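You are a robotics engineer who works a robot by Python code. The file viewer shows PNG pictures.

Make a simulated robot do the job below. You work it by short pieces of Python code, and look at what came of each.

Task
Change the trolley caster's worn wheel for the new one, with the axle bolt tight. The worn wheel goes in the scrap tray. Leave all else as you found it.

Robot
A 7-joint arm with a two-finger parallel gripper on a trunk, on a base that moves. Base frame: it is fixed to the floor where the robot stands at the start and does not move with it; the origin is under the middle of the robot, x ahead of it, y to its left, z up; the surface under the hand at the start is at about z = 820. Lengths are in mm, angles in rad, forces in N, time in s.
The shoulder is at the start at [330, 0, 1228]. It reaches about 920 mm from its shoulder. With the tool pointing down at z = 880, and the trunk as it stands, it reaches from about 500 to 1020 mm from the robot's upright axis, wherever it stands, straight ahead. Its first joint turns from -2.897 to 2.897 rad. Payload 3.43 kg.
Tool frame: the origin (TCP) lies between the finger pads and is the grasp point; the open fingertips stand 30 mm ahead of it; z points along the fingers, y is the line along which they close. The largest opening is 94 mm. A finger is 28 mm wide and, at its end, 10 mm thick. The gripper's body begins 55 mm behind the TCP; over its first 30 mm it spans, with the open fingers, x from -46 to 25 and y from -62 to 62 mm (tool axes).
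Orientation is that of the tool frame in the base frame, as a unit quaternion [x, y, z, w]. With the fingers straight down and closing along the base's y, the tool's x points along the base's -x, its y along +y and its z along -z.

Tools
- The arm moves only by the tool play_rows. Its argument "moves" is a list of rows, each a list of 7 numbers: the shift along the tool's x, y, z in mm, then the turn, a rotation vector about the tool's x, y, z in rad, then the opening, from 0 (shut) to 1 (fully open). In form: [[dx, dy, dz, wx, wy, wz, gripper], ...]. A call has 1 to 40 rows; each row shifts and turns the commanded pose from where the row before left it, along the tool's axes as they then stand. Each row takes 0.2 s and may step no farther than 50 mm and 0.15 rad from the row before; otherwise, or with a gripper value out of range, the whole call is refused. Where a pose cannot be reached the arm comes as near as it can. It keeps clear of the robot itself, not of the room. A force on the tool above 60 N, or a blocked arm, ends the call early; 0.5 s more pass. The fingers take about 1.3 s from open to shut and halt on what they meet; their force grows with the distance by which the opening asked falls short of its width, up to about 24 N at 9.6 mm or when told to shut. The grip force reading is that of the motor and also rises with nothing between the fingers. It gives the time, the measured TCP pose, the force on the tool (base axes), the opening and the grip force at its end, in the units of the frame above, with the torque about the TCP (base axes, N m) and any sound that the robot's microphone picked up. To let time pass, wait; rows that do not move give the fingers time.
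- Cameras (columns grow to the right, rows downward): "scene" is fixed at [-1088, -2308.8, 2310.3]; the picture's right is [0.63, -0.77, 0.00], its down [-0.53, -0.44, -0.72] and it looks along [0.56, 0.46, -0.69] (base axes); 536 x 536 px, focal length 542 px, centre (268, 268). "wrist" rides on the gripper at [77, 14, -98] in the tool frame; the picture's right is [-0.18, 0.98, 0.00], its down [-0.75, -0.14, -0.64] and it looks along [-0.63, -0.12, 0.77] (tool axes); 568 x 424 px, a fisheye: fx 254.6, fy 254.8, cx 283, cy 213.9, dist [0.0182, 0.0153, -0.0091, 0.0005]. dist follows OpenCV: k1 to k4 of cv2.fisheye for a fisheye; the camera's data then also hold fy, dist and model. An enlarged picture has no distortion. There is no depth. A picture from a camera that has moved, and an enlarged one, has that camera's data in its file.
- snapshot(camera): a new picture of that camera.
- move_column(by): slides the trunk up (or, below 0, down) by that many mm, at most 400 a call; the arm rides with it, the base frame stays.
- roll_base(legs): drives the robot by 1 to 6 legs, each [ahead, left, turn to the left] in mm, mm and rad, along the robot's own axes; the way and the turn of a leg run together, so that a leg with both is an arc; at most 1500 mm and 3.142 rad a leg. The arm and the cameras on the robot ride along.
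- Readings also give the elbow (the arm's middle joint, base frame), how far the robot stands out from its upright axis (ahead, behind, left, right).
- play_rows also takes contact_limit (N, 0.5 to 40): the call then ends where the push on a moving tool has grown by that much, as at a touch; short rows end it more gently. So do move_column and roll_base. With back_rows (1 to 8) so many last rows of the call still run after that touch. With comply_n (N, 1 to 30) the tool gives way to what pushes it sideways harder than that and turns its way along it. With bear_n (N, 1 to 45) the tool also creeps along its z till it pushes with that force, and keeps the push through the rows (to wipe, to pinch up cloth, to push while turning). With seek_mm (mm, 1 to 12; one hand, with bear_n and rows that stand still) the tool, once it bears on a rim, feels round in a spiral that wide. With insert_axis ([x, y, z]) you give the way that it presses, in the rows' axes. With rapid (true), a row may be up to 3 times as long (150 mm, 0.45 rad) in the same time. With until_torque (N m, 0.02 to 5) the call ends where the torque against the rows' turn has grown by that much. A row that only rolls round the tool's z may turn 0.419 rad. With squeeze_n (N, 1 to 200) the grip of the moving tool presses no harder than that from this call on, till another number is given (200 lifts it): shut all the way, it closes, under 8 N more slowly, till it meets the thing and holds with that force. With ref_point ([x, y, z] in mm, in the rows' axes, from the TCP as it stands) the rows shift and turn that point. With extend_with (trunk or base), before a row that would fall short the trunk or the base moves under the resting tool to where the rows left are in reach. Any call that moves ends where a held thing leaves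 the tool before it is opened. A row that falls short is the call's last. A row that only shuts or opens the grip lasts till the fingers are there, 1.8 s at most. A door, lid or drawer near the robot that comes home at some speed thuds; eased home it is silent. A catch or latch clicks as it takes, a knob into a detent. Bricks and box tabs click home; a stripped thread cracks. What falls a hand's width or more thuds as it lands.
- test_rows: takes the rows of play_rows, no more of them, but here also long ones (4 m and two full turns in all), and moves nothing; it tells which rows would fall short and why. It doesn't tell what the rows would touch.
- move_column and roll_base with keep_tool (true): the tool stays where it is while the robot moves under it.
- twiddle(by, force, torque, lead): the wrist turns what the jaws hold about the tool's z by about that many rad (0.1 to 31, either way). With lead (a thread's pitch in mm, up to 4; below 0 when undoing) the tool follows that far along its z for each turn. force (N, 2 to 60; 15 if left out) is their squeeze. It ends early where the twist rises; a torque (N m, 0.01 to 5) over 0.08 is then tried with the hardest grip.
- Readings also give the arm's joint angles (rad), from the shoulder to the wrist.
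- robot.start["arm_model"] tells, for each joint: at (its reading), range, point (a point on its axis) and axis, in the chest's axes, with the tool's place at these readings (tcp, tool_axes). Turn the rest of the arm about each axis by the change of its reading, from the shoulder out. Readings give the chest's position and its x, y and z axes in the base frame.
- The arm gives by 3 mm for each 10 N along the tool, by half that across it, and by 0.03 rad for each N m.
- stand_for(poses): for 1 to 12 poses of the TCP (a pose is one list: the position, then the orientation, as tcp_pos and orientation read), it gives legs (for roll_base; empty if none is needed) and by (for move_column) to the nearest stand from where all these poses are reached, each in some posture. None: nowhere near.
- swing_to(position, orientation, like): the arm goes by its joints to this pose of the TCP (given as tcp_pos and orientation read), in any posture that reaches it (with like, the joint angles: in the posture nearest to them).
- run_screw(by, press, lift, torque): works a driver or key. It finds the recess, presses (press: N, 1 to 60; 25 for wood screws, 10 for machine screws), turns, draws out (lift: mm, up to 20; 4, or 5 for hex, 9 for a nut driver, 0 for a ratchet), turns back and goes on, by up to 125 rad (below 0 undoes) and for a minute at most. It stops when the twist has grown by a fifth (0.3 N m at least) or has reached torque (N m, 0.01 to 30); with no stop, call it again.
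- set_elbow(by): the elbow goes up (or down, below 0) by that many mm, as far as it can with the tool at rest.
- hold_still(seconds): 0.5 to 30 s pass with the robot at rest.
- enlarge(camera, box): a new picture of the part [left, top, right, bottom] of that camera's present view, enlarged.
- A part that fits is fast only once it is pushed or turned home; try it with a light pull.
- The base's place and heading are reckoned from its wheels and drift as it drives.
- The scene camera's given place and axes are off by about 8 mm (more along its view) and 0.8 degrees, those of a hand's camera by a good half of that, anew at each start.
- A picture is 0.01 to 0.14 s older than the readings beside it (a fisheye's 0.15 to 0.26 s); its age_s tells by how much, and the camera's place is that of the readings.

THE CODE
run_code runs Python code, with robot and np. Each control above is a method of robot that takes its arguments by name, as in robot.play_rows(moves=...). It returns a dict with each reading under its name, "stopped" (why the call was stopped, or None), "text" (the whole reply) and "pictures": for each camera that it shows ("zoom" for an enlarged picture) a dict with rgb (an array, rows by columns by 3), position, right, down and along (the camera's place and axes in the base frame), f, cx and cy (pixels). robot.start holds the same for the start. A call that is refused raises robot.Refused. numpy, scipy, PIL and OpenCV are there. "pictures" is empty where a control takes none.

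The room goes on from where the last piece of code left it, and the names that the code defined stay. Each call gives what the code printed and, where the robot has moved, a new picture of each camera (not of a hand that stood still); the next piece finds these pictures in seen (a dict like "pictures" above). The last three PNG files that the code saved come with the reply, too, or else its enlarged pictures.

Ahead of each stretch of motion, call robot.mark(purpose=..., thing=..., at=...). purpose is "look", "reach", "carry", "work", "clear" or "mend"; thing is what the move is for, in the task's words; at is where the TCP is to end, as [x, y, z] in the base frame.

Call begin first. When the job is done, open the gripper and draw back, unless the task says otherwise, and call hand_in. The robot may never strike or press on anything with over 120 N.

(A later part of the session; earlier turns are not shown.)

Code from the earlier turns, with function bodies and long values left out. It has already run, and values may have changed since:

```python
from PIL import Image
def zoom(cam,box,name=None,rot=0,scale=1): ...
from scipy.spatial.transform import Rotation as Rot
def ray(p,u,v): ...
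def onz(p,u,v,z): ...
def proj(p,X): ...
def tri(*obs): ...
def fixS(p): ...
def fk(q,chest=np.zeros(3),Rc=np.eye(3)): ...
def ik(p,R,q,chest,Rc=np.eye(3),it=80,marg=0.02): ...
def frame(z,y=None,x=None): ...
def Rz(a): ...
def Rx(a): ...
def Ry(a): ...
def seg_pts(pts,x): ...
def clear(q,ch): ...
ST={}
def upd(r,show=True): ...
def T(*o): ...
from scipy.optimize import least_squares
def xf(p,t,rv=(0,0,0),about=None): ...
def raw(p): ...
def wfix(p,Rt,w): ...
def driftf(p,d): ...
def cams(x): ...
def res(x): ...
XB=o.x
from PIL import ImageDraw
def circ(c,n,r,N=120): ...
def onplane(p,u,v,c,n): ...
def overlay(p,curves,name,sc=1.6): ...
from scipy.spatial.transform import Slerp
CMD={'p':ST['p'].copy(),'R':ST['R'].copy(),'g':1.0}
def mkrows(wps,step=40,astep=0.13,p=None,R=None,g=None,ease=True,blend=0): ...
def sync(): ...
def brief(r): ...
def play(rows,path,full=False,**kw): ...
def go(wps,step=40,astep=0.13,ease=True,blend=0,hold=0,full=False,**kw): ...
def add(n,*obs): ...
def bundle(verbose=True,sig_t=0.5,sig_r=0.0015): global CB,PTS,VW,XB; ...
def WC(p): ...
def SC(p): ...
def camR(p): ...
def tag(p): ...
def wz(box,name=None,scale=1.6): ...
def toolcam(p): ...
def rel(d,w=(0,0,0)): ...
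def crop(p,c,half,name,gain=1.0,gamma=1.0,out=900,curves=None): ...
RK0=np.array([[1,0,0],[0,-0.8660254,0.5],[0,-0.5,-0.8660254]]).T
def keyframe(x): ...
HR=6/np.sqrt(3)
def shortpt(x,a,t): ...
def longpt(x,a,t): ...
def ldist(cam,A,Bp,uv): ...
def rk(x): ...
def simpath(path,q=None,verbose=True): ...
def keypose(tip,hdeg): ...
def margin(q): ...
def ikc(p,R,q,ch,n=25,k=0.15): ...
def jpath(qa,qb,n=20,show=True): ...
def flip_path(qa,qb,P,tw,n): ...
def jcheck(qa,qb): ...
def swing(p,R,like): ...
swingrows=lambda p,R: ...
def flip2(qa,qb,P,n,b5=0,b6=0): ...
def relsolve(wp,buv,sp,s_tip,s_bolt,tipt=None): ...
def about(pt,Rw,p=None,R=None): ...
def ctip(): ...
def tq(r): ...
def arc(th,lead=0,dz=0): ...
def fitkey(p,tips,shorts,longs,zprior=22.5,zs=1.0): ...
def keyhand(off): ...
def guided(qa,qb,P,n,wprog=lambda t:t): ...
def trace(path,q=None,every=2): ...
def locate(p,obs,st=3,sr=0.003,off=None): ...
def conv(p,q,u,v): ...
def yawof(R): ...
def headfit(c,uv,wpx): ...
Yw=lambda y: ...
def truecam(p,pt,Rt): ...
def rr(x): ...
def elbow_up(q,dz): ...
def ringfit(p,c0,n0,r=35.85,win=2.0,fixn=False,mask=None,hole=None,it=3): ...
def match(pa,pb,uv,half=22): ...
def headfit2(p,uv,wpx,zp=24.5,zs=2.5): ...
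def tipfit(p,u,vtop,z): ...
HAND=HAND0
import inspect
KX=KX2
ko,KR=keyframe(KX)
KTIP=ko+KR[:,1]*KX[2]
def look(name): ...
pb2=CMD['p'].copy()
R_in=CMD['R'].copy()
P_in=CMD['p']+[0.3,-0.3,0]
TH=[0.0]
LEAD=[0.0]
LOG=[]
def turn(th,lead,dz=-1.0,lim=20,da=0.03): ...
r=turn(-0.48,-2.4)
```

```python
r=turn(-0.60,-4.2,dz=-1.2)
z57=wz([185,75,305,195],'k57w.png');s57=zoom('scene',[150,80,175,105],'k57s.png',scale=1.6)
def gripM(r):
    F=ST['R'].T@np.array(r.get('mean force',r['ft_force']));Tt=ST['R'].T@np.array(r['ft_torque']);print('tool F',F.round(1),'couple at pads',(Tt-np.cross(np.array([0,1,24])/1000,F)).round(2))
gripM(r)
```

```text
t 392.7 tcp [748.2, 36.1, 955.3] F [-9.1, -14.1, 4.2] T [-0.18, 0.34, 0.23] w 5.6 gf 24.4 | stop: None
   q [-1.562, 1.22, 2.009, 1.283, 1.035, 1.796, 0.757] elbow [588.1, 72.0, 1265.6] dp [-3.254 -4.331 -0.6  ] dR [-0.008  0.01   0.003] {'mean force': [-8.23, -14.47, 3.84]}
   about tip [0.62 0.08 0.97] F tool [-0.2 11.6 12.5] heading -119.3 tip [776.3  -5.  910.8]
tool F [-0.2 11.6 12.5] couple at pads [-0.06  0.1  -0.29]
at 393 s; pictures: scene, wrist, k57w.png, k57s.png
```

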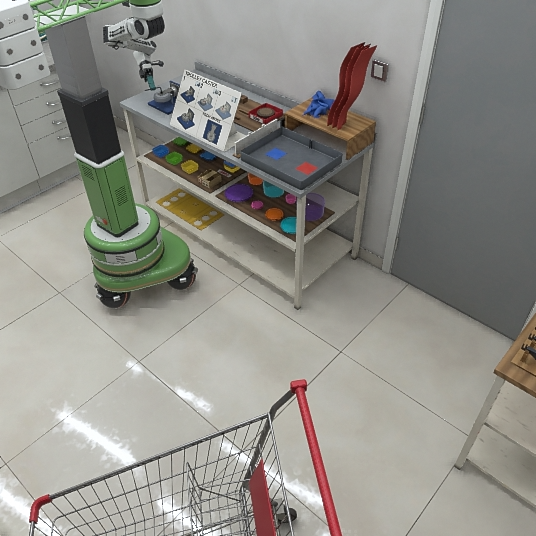

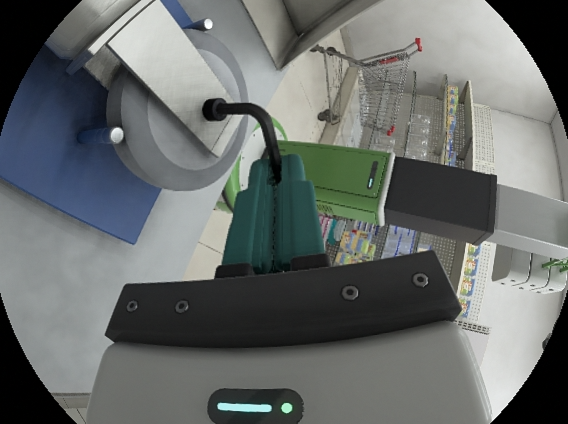

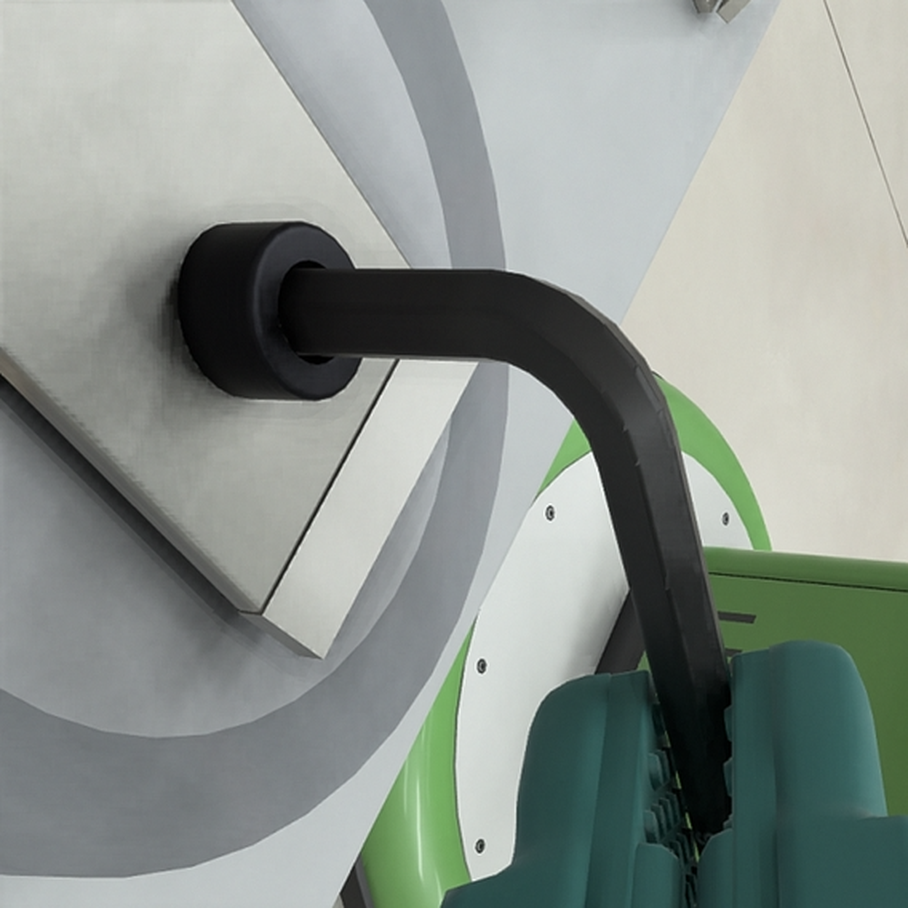

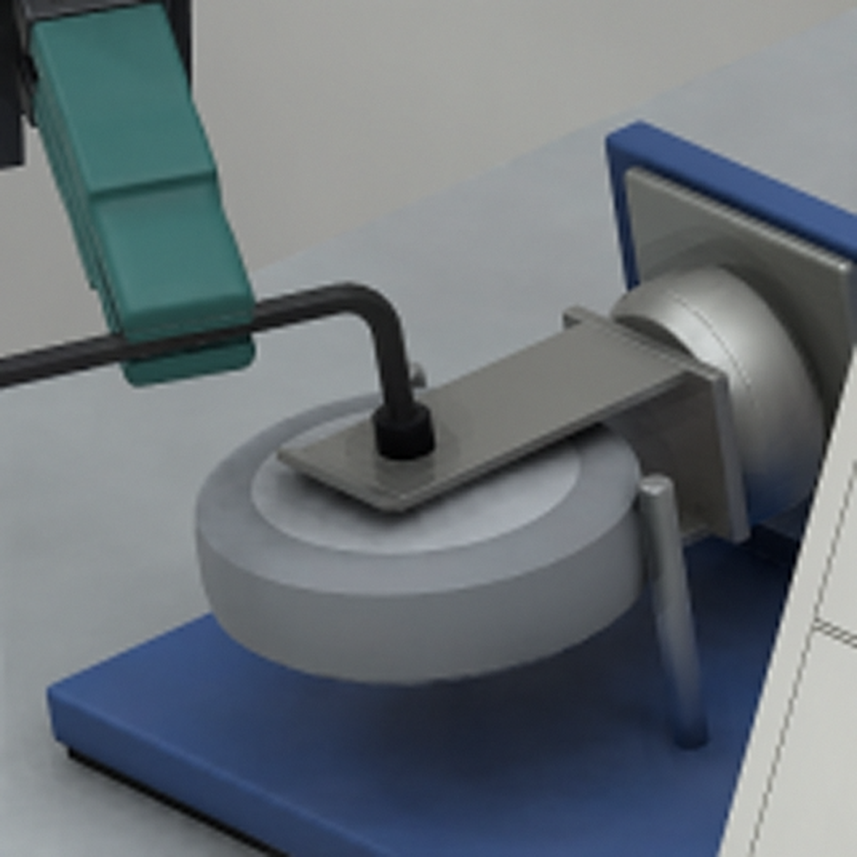

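```python
r=turn(-0.75,-6.4,dz=-1.2);gripM(r)
z58=wz([185,75,305,195],'k58w.png');s58=zoom('scene',[150,80,175,105],'k58s.png',scale=1.6)
print(r['text'])
```

```text
t 394.5 tcp [759.2, 47.2, 955.4] F [0.8, 0.6, -0.5] T [0.0, 0.0, -0.04] w 0.2 gf 19.1 | stop: stopped in row 7: the held thing left the tool; the commanded pose is now the measured one
   q [-1.473, 1.222, 2.012, 1.22, 1.087, 1.852, 0.855] elbow [616.1, 66.8, 1263.8] dp [-0.555  1.602 -0.5  ] dR [-0.002  0.007  0.01 ] {'mean force': [0.52, 0.39, -0.69]}
   about tip [-0.05  0.01 -0.07] F tool [ 0.2 -0.9 -0.2] heading -127.5 tip [781.4   2.7 910.8]
tool F [ 0.2 -0.9 -0.2] couple at pads [-0.02 -0.04  0.02]
clock: 394.5
tcp_pos: [759.2, 47.2, 955.4]
orientation: [0.822, -0.275, -0.165, 0.471]
ft_force: [0.8, 0.6, -0.5]
mean force: [0.52, 0.39, -0.69]
ft_torque: [0.0, 0.0, -0.04]
gripper_width: 0.2
grasp_force: 19.1
joint angles: [-1.473, 1.222, 2.012, 1.22, 1.087, 1.852, 0.855]
elbow: [616.1, 66.8, 1263.8]
joints allow a turn about the tool's z of: [2.094, -4.014]
trunk travel left (down, up): [-601.0, 9.0]
robot x, y, heading: [219.2, -267.3, 0.002]
stands out: [724.0, 450.0, 507.0, 325.0]
chest position: [551.7, -269.9, 1407.4]
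chest axes: [[1.0, 0.0002, -0.0001], [-0.0002, 1.0, -0.0001], [0.0001, 0.0001, 1.0]]
stopped in row 7: the held thing left the tool; the commanded pose is now the measured one
at 394 s; pictures: scene, wrist, k58w.png, k58s.png
```

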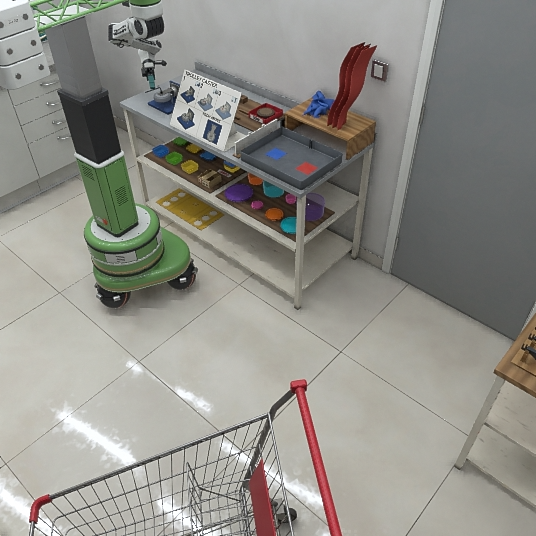

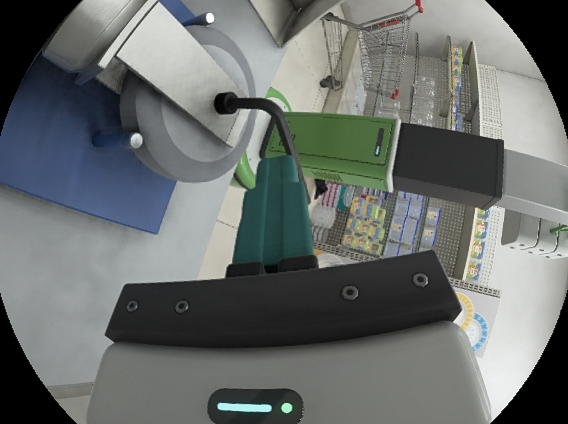

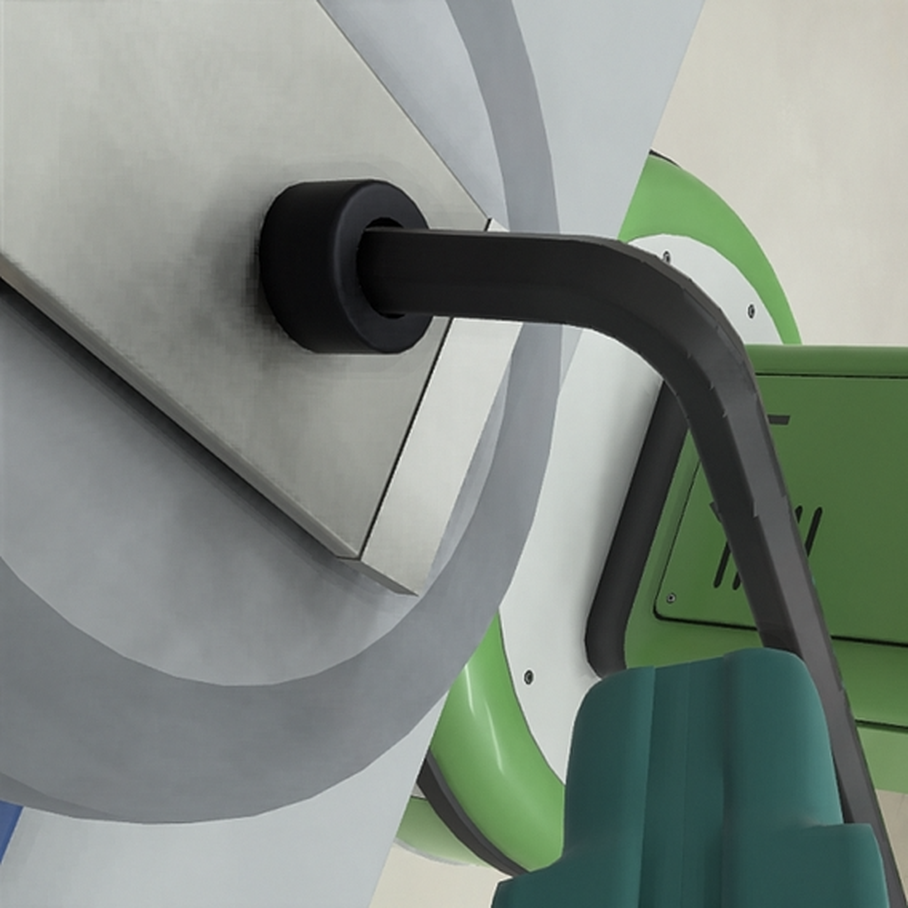

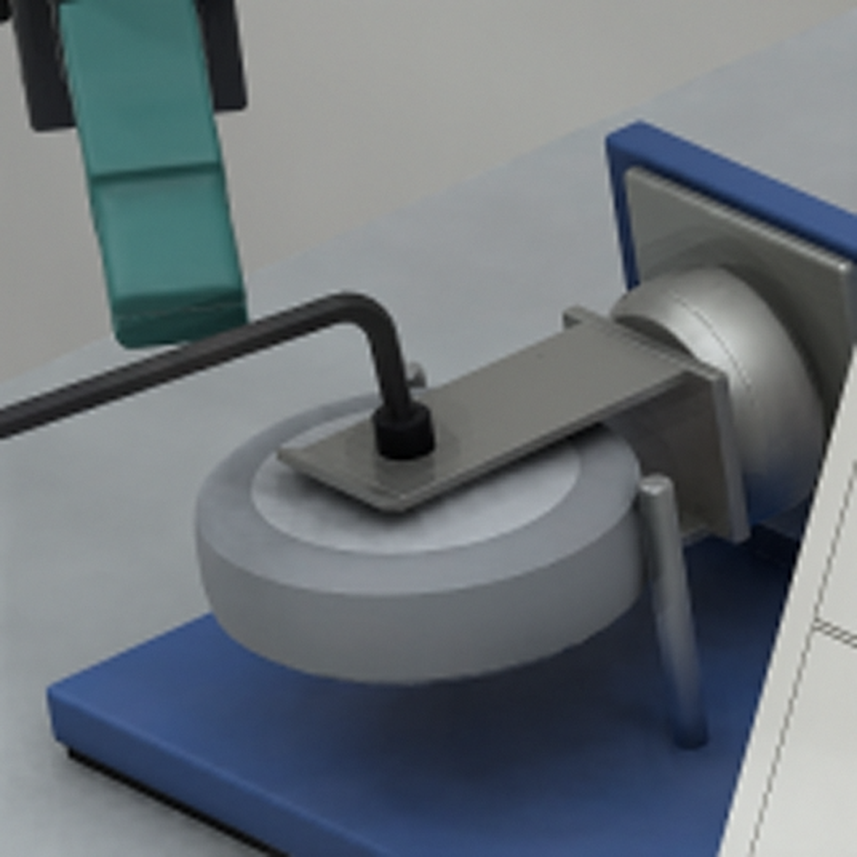

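```python
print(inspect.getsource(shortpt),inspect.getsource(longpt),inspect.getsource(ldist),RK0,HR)
z59=wz([190,70,350,230],'k59w.png');s59=zoom('scene',[144,80,169,105],'k59s.png',scale=1.6)
```

```text
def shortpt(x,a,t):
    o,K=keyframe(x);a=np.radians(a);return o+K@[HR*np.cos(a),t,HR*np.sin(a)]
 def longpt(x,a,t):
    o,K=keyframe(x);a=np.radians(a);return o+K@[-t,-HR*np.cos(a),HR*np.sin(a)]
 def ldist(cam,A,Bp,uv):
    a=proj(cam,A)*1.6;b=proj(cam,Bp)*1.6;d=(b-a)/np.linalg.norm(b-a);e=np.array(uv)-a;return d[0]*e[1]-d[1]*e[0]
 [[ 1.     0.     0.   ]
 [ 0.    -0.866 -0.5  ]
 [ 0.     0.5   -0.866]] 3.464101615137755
at 394 s; pictures: k59w.png, k59s.png
```

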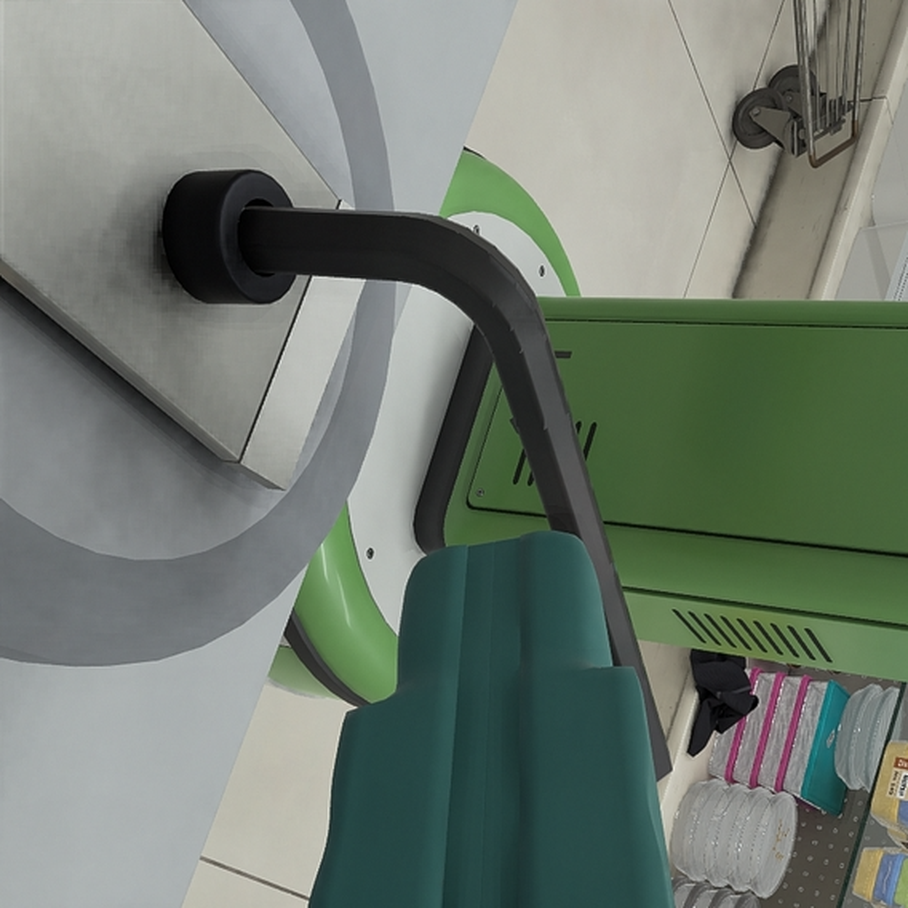

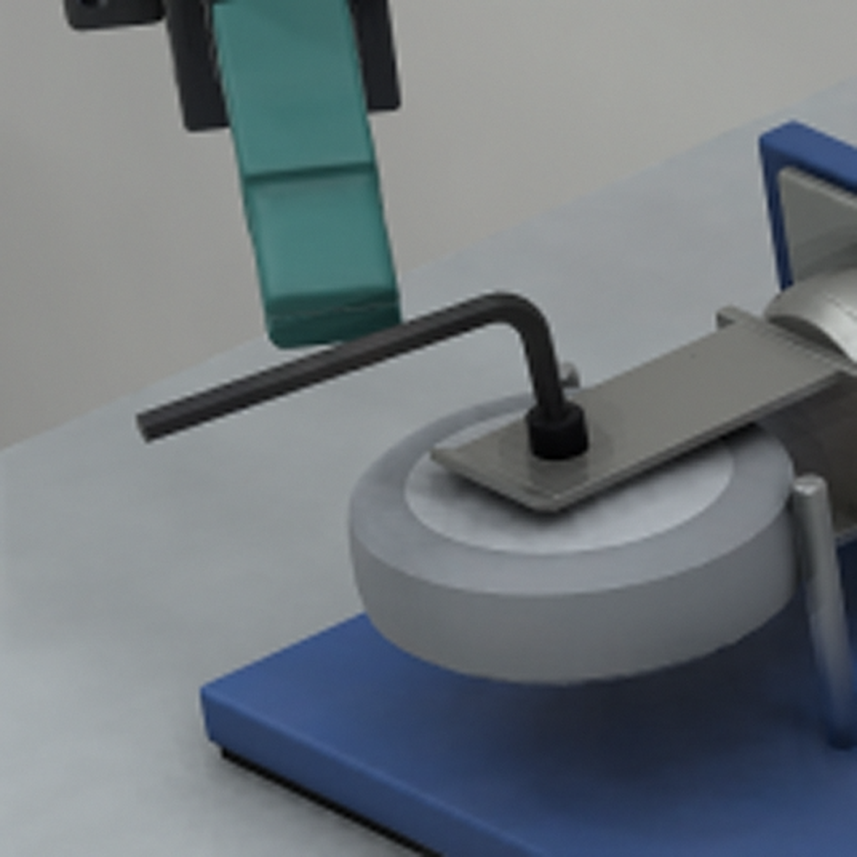

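```python
def standfit(zw,sp,wb,wfork,wshort,wlong,sb,s_end,s_long,s_short,h0=-112,wend=None):
    c0=wfix(zw,zw['Rt'],XB[6:12]);cs=SC(sp);B=PTS['bolt']
    def model(x):
        xa=np.radians(x[3]+90);L=np.array([np.cos(xa),np.sin(xa),0]);Sx=np.array([0,0,-1.]);K=np.array([L,Sx,np.cross(L,Sx)]).T
        K=K@Rot.from_rotvec([x[4],0,x[5]]).as_matrix();tip=B+x[:3];return tip,K,tip-K[:,1]*32.95
    def dline(cam,uv,A,d):
        o,rr=ray(cam,uv[0]/1.6,uv[1]/1.6);n=np.cross(rr,d);n/=np.linalg.norm(n);return (A-o)@n
    def f(x):
        tip,K,O=model(x);cc=xf(c0,x[6:9],np.zeros(3),about=zw['tcp']);so=np.array(sb)-proj(cs,B)*1.6
        r_=list((proj(cc,B)*1.6-wb)/1.5)
        for n,uv in wfork:r_+=list((proj(cc,PTS[n])*1.6-uv)/3)
        for uv in wshort:r_.append((abs(dline(cc,uv,O,K[:,1]))-3.3)/0.2)
        for uv in wlong:r_.append((abs(dline(cc,uv,O,K[:,0]))-3.25)/0.25)
        r_+=list((proj(cs,O-K[:,0]*x[9])*1.6+so-s_end)/1.5)
        for uv in s_long:r_.append(dline(cs,np.array(uv)-so,O,K[:,0])/0.3)
        for uv in s_short:r_.append(dline(cs,np.array(uv)-so,O,K[:,1])/0.3)
        r_+=[x[0]/0.4,x[1]/0.4,(x[2]+3.8)/1.0,*(x[6:9]/2.0),(x[9]-88)/5,x[4]/0.15]
        return np.array(r_)
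    o=least_squares(f,np.r_[0,0,-3.8,h0,0,0.08,0,0,0,88.]);tip,K,O=model(o.x)
    print('x',o.x.round(3),'res',o.fun.round(1));pt=zw['tcp']+o.x[6:9];Rt=zw['Rt']
    print('true tcp',pt,'O',O,'long dir',-K[:,0],'short dir',K[:,1])
    for t in (0,20,45,58,72,88):print(t,(Rt.T@(O-K[:,0]*t-pt)).round(1))
    return pt,Rt,O,K
cw=wfix(z59,z59['Rt'],XB[6:12])
for n in ('bolt','forkR','forkL','lipR','lipL'):print(n,proj(cw,PTS[n])*1.6)
ptS,RtS,OS,KS=standfit(z59,s59,np.array([257,237.]),[('forkL',(238,461)),('forkR',(338,201)),('lipL',(283,488))],
   [(300,209),(400,212),(300,275),(400,282)],[(513,410),(550,525),(577,430),(610,560),(670,770)],(556,414),np.array([145,427.]),[(300,373),(450,320)],[(537,345),(551,400)])
```

```text
bolt [259.43 233.68]
forkR [339.073 196.185]
forkL [237.065 459.624]
lipR [382.512 231.18 ]
lipL [283.069 486.998]
x [  -0.12    -0.083   -5.182 -105.246   -0.044   -0.036    1.318    0.621    1.609   93.557] res [ 0.4 -0.4 -0.8 -0.6 -0.5 -0.7 -0.6 -0.6 -0.5  0.6 -0.6 -1.3 -4.   2.1  1.3 -7.2 -3.1  0.1 -0.1  0.   0.6 -2.1 -0.3 -0.3 -0.2 -1.4  0.7  0.3  0.8  1.1 -0.3]
true tcp [759.499  47.614 955.571] O [775.596  -2.608 941.37 ] long dir [-0.964  0.262 -0.036] short dir [ 0.023 -0.052 -0.998]
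0 [43.5  3.5 32.9]
20 [25.   6.4 39.9]
45 [ 1.9 10.1 48.7]
58 [-10.2  12.   53.2]
72 [-23.1  14.   58.1]
88 [-37.9  16.3  63.8]
at 394 s; pictures: none, as the robot has not moved
```

```python
def standfit(zw,sp,wb,wfork,wshort,wlong,sb,s_end,s_long,s_short,h0=-112,name='ov.png',src=None):
    c0=wfix(zw,zw['Rt'],XB[6:12]);cs=SC(sp);B=PTS['bolt']
    def model(x):
        xa=np.radians(x[3]+90);L=np.array([np.cos(xa),np.sin(xa),0]);Sx=np.array([0,0,-1.]);K=np.array([L,Sx,np.cross(L,Sx)]).T
        K=K@Rot.from_rotvec([x[4],0,x[5]]).as_matrix();tip=B+x[:3];return tip,K,tip-K[:,1]*32.95
    def dline(cam,uv,A,d):
        o,rr=ray(cam,uv[0]/1.6,uv[1]/1.6);n=np.cross(rr,d);n/=np.linalg.norm(n);return (A-o)@n
    def hexedge(cam,uv,O,d,e1,e2,sg):
        ds=[dline(cam,uv,O+HR*(np.cos(a)*e1+np.sin(a)*e2),d) for a in np.radians(np.arange(0,360,60))]
        return max(ds) if sg>0 else min(ds)
    def f(x,sgs):
        tip,K,O=model(x);cc=xf(c0,x[6:9],np.zeros(3),about=zw['tcp']);so=np.array(sb)-proj(cs,B)*1.6
        r_=list((proj(cc,B)*1.6-wb)/1.5)
        for n,uv in wfork:r_+=list((proj(cc,PTS[n])*1.6-uv)/3)
        for sg,uv in wshort:r_.append(hexedge(cc,uv,O,K[:,1],K[:,0],K[:,2],sg*sgs[0])/0.2)
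        for sg,uv in wlong:r_.append(hexedge(cc,uv,O,K[:,0],K[:,1],K[:,2],sg*sgs[1])/0.25)
        r_+=list((proj(cs,O-K[:,0]*x[9])*1.6+so-s_end)/1.5)
        for uv in s_long:r_.append(dline(cs,np.array(uv)-so,O,K[:,0])/0.3)
        for uv in s_short:r_.append(dline(cs,np.array(uv)-so,O,K[:,1])/0.3)
        r_+=[x[0]/0.4,x[1]/0.4,(x[2]+3.8)/1.0,*(x[6:9]/2.0),(x[9]-90)/5,x[4]/0.15]
        return np.array(r_)
    o=min([least_squares(f,np.r_[0,0,-3.8,h0,0,0.0,0,0,0,90.],args=((a,b),)) for a in(1,-1) for b in(1,-1)],key=lambda o:o.cost);tip,K,O=model(o.x)
    print('x',o.x.round(3),'res',o.fun.round(1));pt=zw['tcp']+o.x[6:9];Rt=zw['Rt']
    print('true tcp',pt,'O',O,'long dir',-K[:,0],'short dir',K[:,1])
    for t in (0,20,45,58,72,88):print(t,(Rt.T@(O-K[:,0]*t-pt)).round(1))
    if src:
        cc=xf(c0,o.x[6:9],np.zeros(3),about=zw['tcp']);im=Image.open(src).convert('RGB');dr=ImageDraw.Draw(im)
        for a in np.radians(np.arange(0,360,60)):
            e=HR*(np.cos(a)*K[:,1]+np.sin(a)*K[:,2]);dr.line([tuple(proj(cc,O+e-K[:,0]*t)*1.6) for t in(10,o.x[9])],fill=(255,255,0))
            e=HR*(np.cos(a)*K[:,0]+np.sin(a)*K[:,2]);dr.line([tuple(proj(cc,O+e+K[:,1]*t)*1.6) for t in(10,32.95)],fill=(255,0,0))
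        im.save(name)
    return pt,Rt,O,K
z59=wz([190,70,350,230],'k59w.png')
ptS,RtS,OS,KS=standfit(z59,s59,np.array([257,237.]),[('forkL',(238,461)),('forkR',(338,201)),('lipL',(283,488))],
   [(1,(300,209)),(1,(400,212)),(-1,(300,275)),(-1,(400,282))],[(1,(513,410)),(1,(550,525)),(-1,(577,430)),(-1,(610,560)),(-1,(670,770))],(556,414),np.array([145,427.]),[(300,373),(450,320)],[(537,345),(551,400)],src='k59w.png')
```

```text
x [  -0.11     0.014   -3.928 -109.638    0.026   -0.08     0.591    0.055    0.734   90.505] res [ 0.6 -0.1 -0.7  0.  -0.2 -0.6 -0.5  0.1  0.1 -0.5 -0.1  0.  -0.2 -0.2 -0.1  1.1 -0.4  0.   0.1 -0.1  0.2 -0.9  0.1 -0.3  0.  -0.1  0.3  0.   0.4  0.1  0.2]
true tcp [758.772  47.047 954.695] O [773.611  -4.161 942.562] long dir [-0.938  0.336 -0.08 ] short dir [ 0.084 -0.002 -0.996]
0 [43.   6.  33.2]
20 [24.1  7.5 39.3]
45 [ 0.4  9.2 47.1]
58 [-12.   10.1  51.1]
72 [-25.3  11.1  55.4]
88 [-40.4  12.3  60.3]
at 394 s; pictures: k59w.png, ov.png
```

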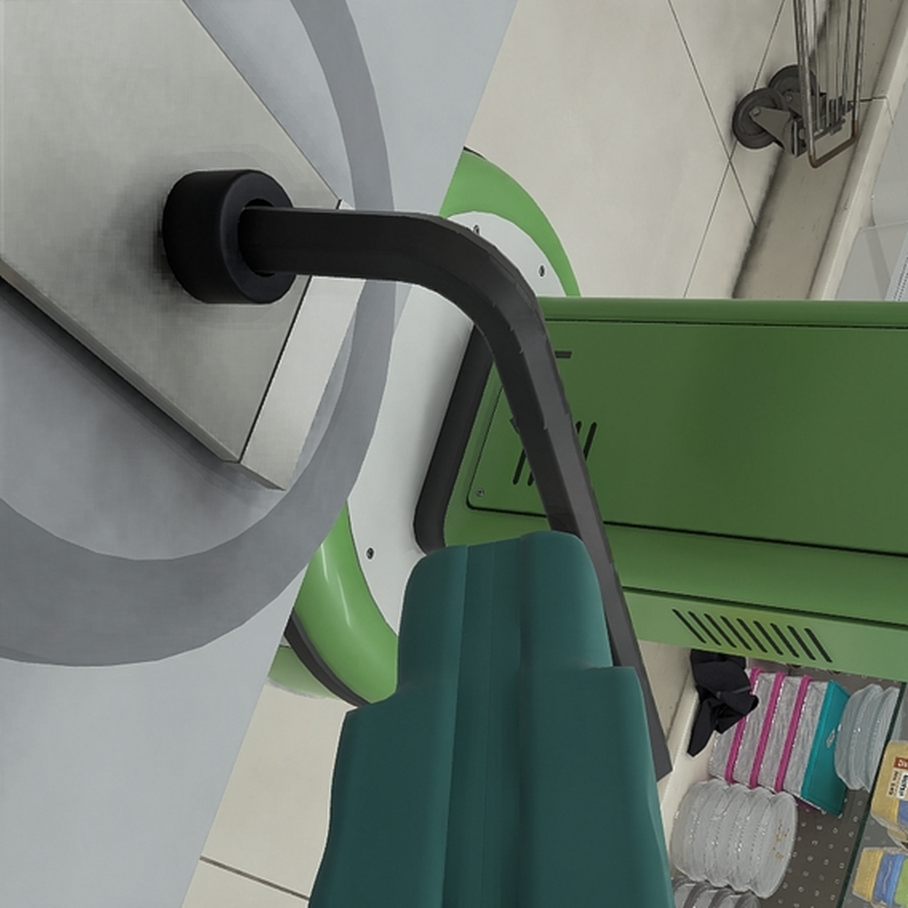

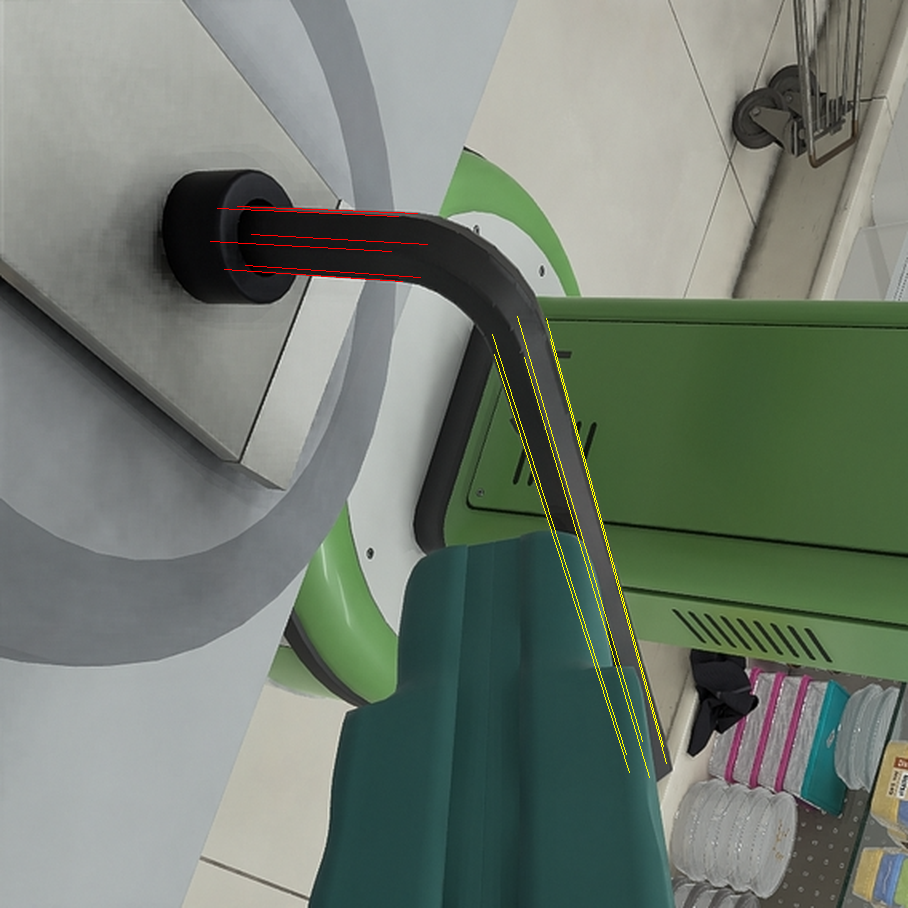

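```python
offc=CMD['p']-ptS;print(offc)
def handfor(O,K,t,z):
    R=K@RK0.T;return O-R@np.array([t,0,z])+offc,R
pa1,Ra1=handfor(OS,KS,71,41);pa2,_=handfor(OS,KS,71,10)
wpsA=[(pa1,Ra1,0.18),(pa2,Ra1,0.18,10)]
rows,path=mkrows(wpsA,step=10,astep=0.07,ease=False)
keypts=np.array([OS-KS[:,0]*t for t in np.arange(0,91,3)])
for p_,R_,g in path:
    kt=(keypts-(p_-offc))@R_;m_=np.abs(kt[:,0])<16
    H=p_+HAND@R_.T
    print(p_.round(1),round(g*94,1),'key y',kt[m_,1].min().round(1),kt[m_,1].max().round(1),'key z',kt[m_,2].min().round(1),'low',H[np.argmin(H[:,2])].round())
simpath(path);print(robot.test_rows(moves=rows)['text'])
```

```text
[0.428 0.153 0.705]
[750.5  48.5 956.1] 3.5 key y 6.3 8.1 key z 41.9 low [729.  41. 928.]
[741.8  49.8 956.9] 7.1 key y 4.6 5.8 key z 41.4 low [721.  41. 928.]
[733.1  51.  957.6] 10.6 key y 2.9 3.7 key z 40.8 low [714.  41. 929.]
[724.4  52.3 958.4] 14.1 key y 1.3 1.6 key z 40.8 low [706.  41. 929.]
[717.1  51.7 957.9] 16.9 key y 0.0 0.0 key z 39.0 low [700.  39. 928.]
[714.7  43.8 952.9] 16.9 key y 0.0 0.0 key z 29.3 low [698.  31. 923.]
[712.3  35.9 947.8] 16.9 key y 0.0 0.0 key z 19.7 low [695.  23. 918.]
[709.9  28.  942.8] 16.9 key y -0.0 0.0 key z 10.0 low [693.  15. 913.]
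rows 8 err 0.0 arm-card 352 hand-card 179 margin 0.18 q [-1.764  1.204  2.036  1.405  1.036  1.675  0.762] elbow [ 518.88    70.493 1258.989]
every row is in reach
at 394 s; pictures: scene, wrist
```

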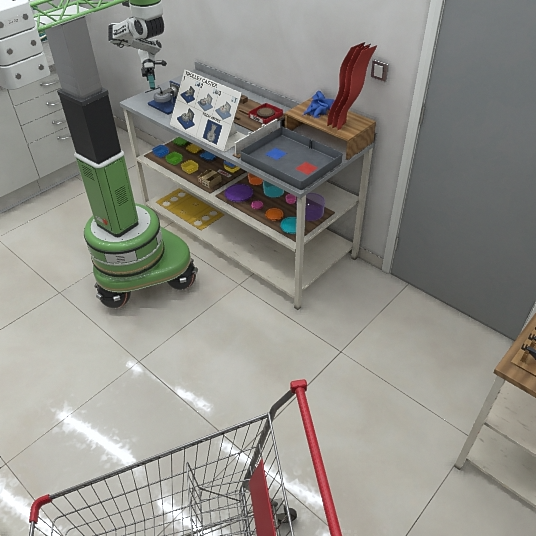

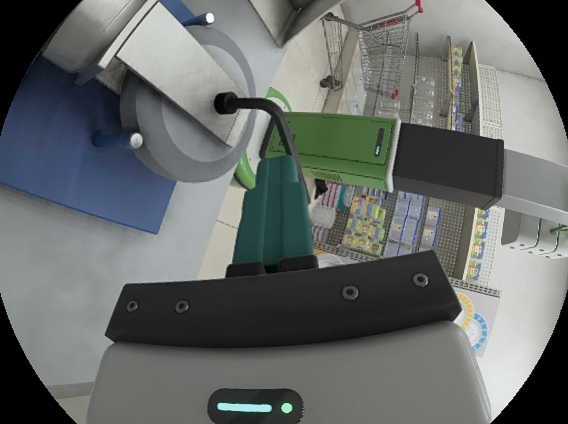

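```python
robot.mark(purpose='mend',thing='hex key',at=[float(v) for v in pa2])
CMD['g']=0.19
r=go([(pa1,Ra1,0.19),(pa2,Ra1,0.19,10)],step=10,astep=0.07,ease=False,hold=2,contact_limit=3)
z60=wz([190,40,350,200],'k60w.png');s60=zoom('scene',[144,80,169,105],'k60s.png',scale=1.6)
```

```text
t 398.7 tcp [708.9, 27.2, 941.6] F [0.0, -0.6, -0.6] T [0.02, 0.0, -0.03] w 17.8 gf 0.1 | stop: None
   q [-1.768, 1.21, 2.042, 1.421, 1.033, 1.667, 0.752] elbow [512.5, 73.6, 1257.8] dp [-0.989 -0.815 -1.202] dR [0.001 0.003 0.002] {'mean force': [-0.09, 0.14, 0.05]}
at 399 s; pictures: scene, wrist, k60w.png, k60s.png
```

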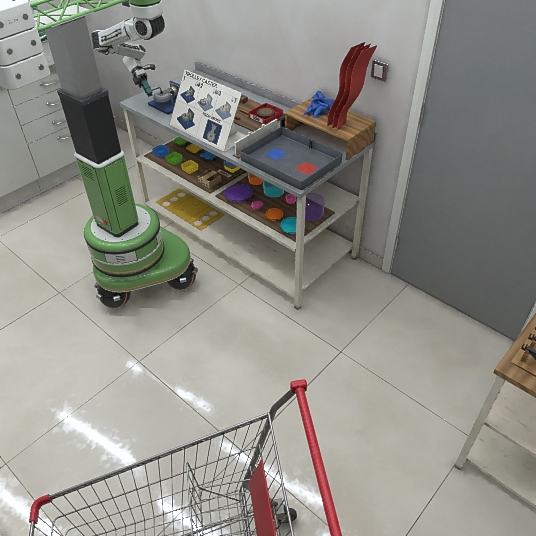

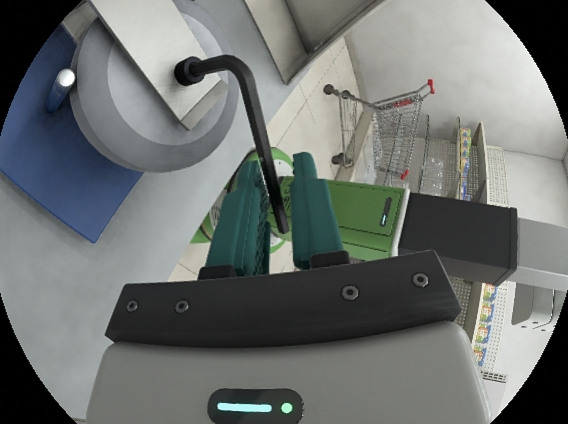

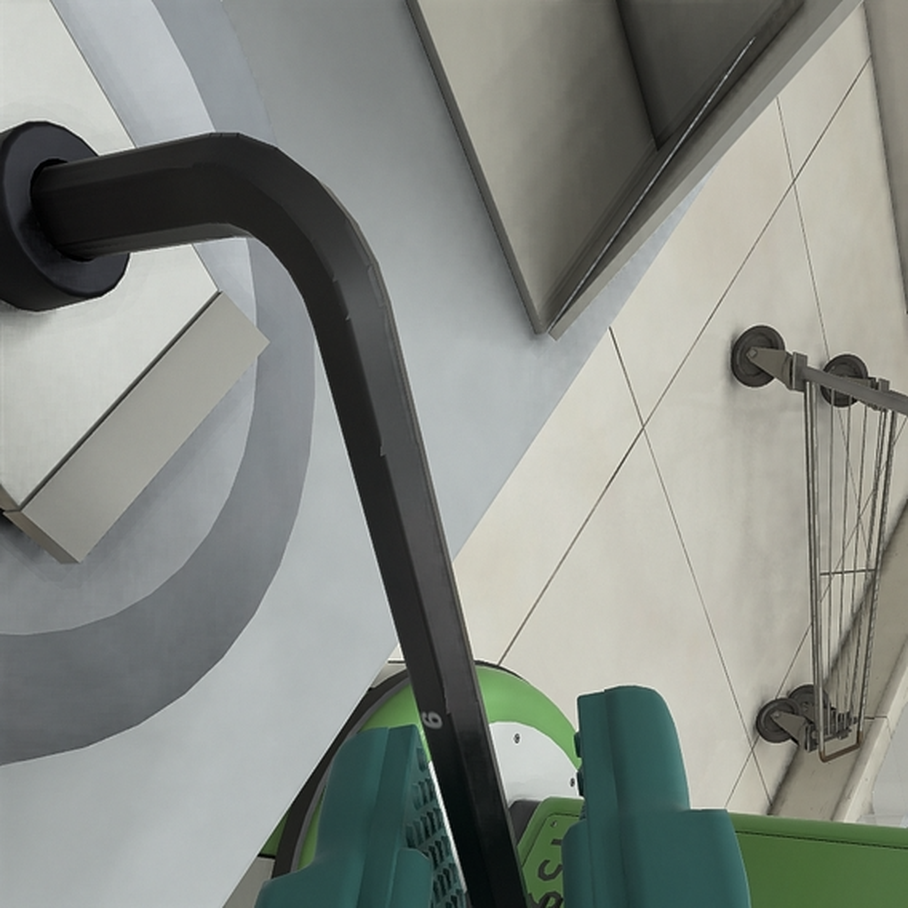

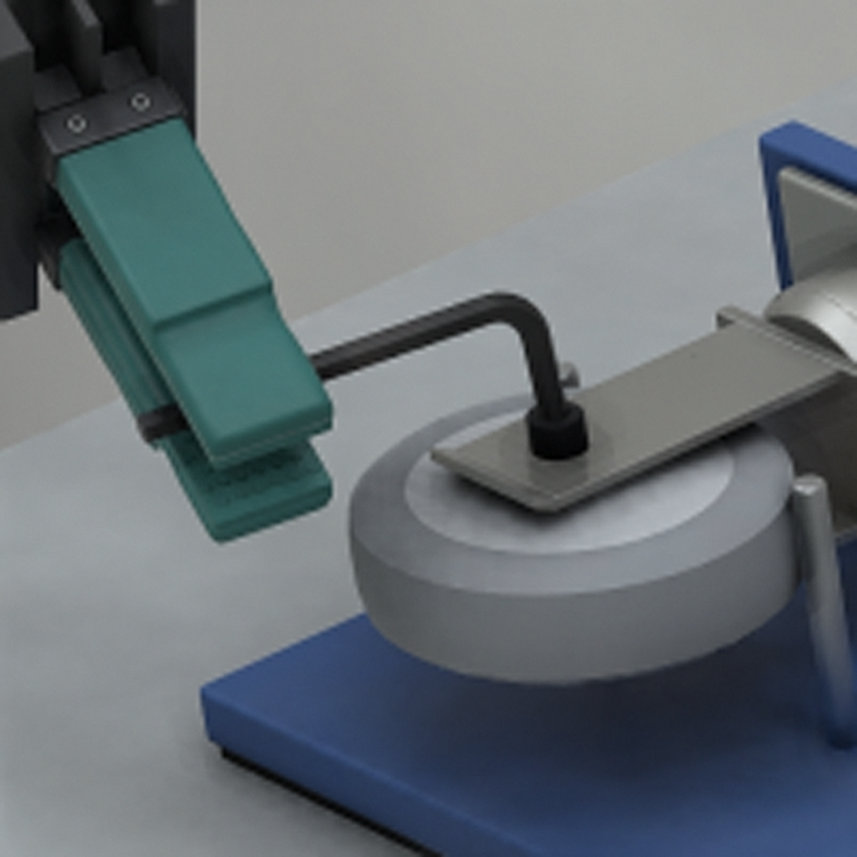

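```python
z60b=wz([160,40,320,240],'k60b.png')
cw=wfix(z60,z60['Rt'],XB[6:12])
pt6,Rt6=locate(z60,[('forkL',18,511),('forkR',218,290),('lipL',76,562),('lipR',268,342),('bolt',63,211)])
for t in (0,45,57,71,85):print(t,(Rt6.T@(OS-KS[:,0]*t-pt6)).round(1))
print(Rt6.T@KS)
```

```text
pose error [ 1.036 -1.912 -0.654] [ 0.021 -1.013 -1.437] res [-0.9 -0.7 -0.2 -0.5  0.2  0.4 -0.3  0.8  1.1  0. ]
0 [71.1 -1.1  7.4]
45 [26.1 -1.2  7.6]
57 [14.1 -1.2  7.7]
71 [ 0.1 -1.2  7.7]
85 [-13.9  -1.2   7.8]
[[ 1.     0.003 -0.002]
 [ 0.001 -0.866 -0.5  ]
 [-0.004  0.5   -0.866]]
at 399 s; pictures: k60b.png
```

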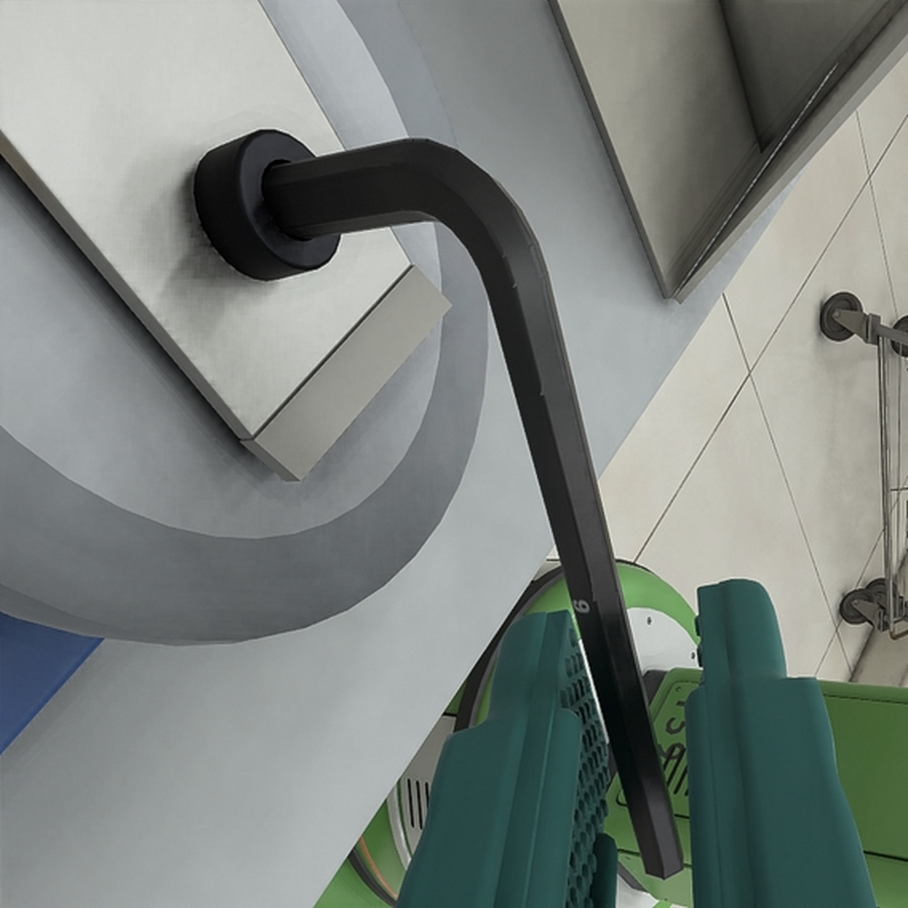

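```python
r=upd(robot.play_rows(moves=[[0,0,0,0,0,0,0],[0,0,0,0,0,0,0]]),False);CMD['g']=0;brief(r)
KSTD=(KX.copy(),KR.copy(),KTIP.copy())
tipS=OS+KS[:,1]*32.95
KTIP=Rt6.T@(tipS-pt6);KR=Rot.from_rotvec([0,0,-0.012]).as_matrix()@Rt6.T@KS;print(KTIP)
AXP=ctip();print('axis',AXP)
P_in,R_in=keypose(AXP,-109.6)
TH[0]=0;LEAD[0]=0
robot.mark(purpose='work',thing='axle bolt',at=[float(v) for v in arc(-0.25)[0]])
sl=Slerp([0,1],Rot.from_matrix([CMD['R'],arc(-0.12)[1]]))
w=[]
for u_ in (0.25,0.5,0.75,1):
    R_=sl(u_).as_matrix();h_=R_[:,2].copy();h_[2]=0;h_/=np.linalg.norm(h_)
    w.append((AXP-R_@KTIP-h_*1.5*u_+[0,0,-0.8*u_],R_,0))
r=go(w,step=50,astep=0.04,ease=False,hold=2,contact_limit=20);TH[0]=-0.12;LEAD[0]=-1.5
tq(r)
def gripM(r,zg=8):
    F=ST['R'].T@np.array(r.get('mean force',r['ft_force']));Tt=ST['R'].T@np.array(r['ft_torque']);print('tool F',F.round(1),'couple at pads',(Tt-np.cross(np.array([0,0,zg])/1000,F)).round(2))
gripM(r)
z61=wz([160,40,320,240],'k61w.png');s61=zoom('scene',[144,80,169,105],'k61s.png',scale=1.6)
```

```text
t 399.6 tcp [708.9, 27.7, 942.1] F [0.4, 0.8, 1.0] T [0.03, 0.07, 0.05] w 4.9 gf 24.4 | stop: None
   q [-1.768, 1.211, 2.04, 1.422, 1.031, 1.667, 0.75] elbow [515.7, 72.2, 1259.9] dp [-0.989 -0.315 -0.702] dR [0.004 0.003 0.004] {'mean force': [-0.26, 0.5, -0.36]}
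[ 71.205 -29.644  23.928]
axis [777.897  -1.554 910.834]
t 401.1 tcp [713.8, 34.0, 948.6] F [-6.5, -5.1, 5.2] T [-0.01, 0.14, 0.2] w 4.9 gf 24.1 | stop: None
   q [-1.66, 1.222, 2.049, 1.347, 1.042, 1.758, 0.766] elbow [554.9, 74.4, 1264.7] dp [-3.727 -3.446  1.462] dR [-0.002  0.006  0.008] {'mean force': [-5.82, -4.8, 4.48]}
   about tip [0.34 0.2  0.71] F tool [-3.1  7.3  3.8] heading -116.0 tip [774.9  -3.3 911.2]
tool F [-3.1  7.3  3.8] couple at pads [-0.01  0.14 -0.2 ]
at 401 s; pictures: scene, wrist, k61w.png, k61s.png
```

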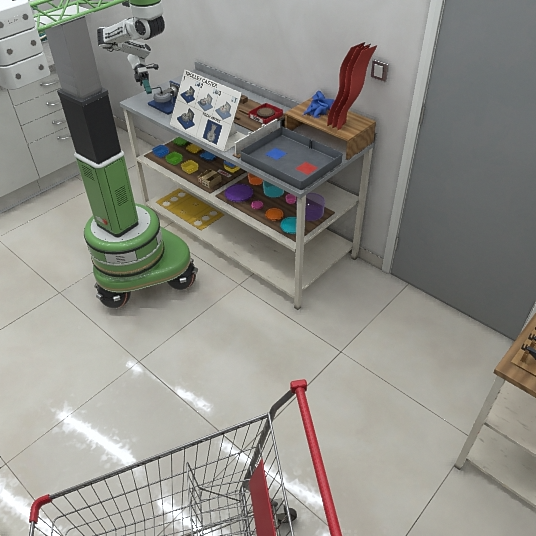

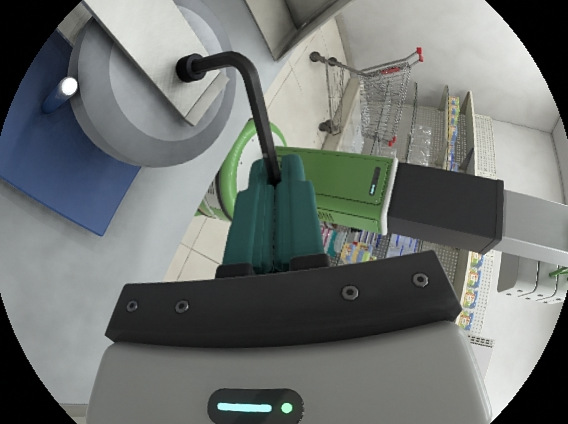

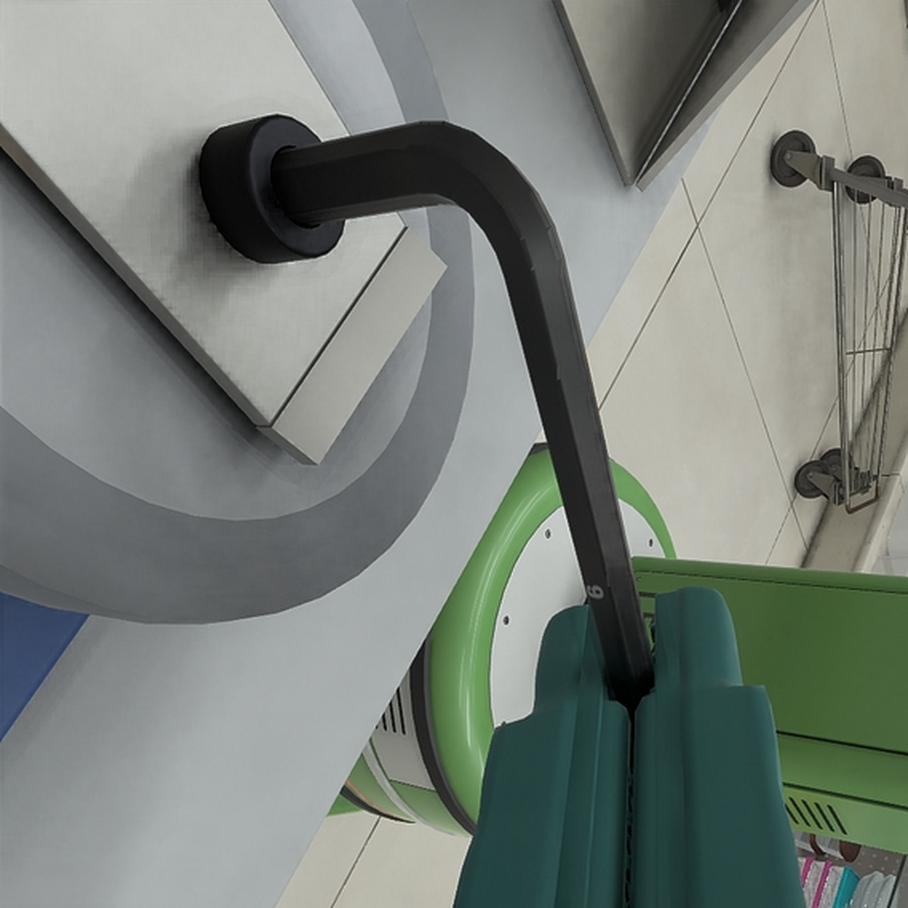

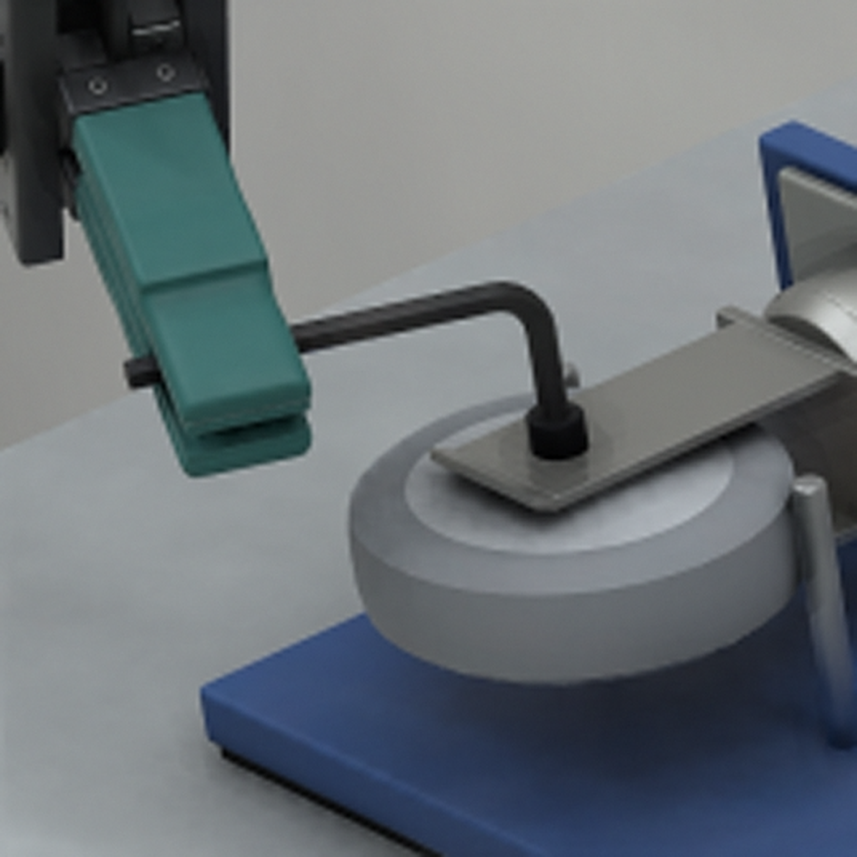

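```python
sh=-0.6*CMD['R'][:,0];AXP=AXP+sh;P_in=P_in+sh
r=turn(-0.22,-3.3,dz=-0.8,da=0.025);gripM(r)
z62=wz([160,40,320,240],'k62w.png');s62=zoom('scene',[144,80,169,105],'k62s.png',scale=1.6)
```

```text
t 402.4 tcp [715.4, 34.8, 948.7] F [-13.0, -20.4, 9.9] T [0.06, 0.47, 0.56] w 5.3 gf 24.2 | stop: None
   q [-1.609, 1.222, 2.061, 1.321, 1.066, 1.798, 0.81] elbow [568.2, 76.5, 1264.1] dp [ -6.753 -10.269   1.566] dR [-0.006  0.023  0.018] {'mean force': [-12.06, -19.44, 10.18]}
   about tip [1.24 0.59 2.18] F tool [-0.2 20.  15.1] heading -121.2 tip [772.3  -7.9 910.5]
tool F [-0.2 20.  15.1] couple at pads [-0.04  0.28 -0.65]
at 402 s; pictures: scene, wrist, k62w.png, k62s.png
```

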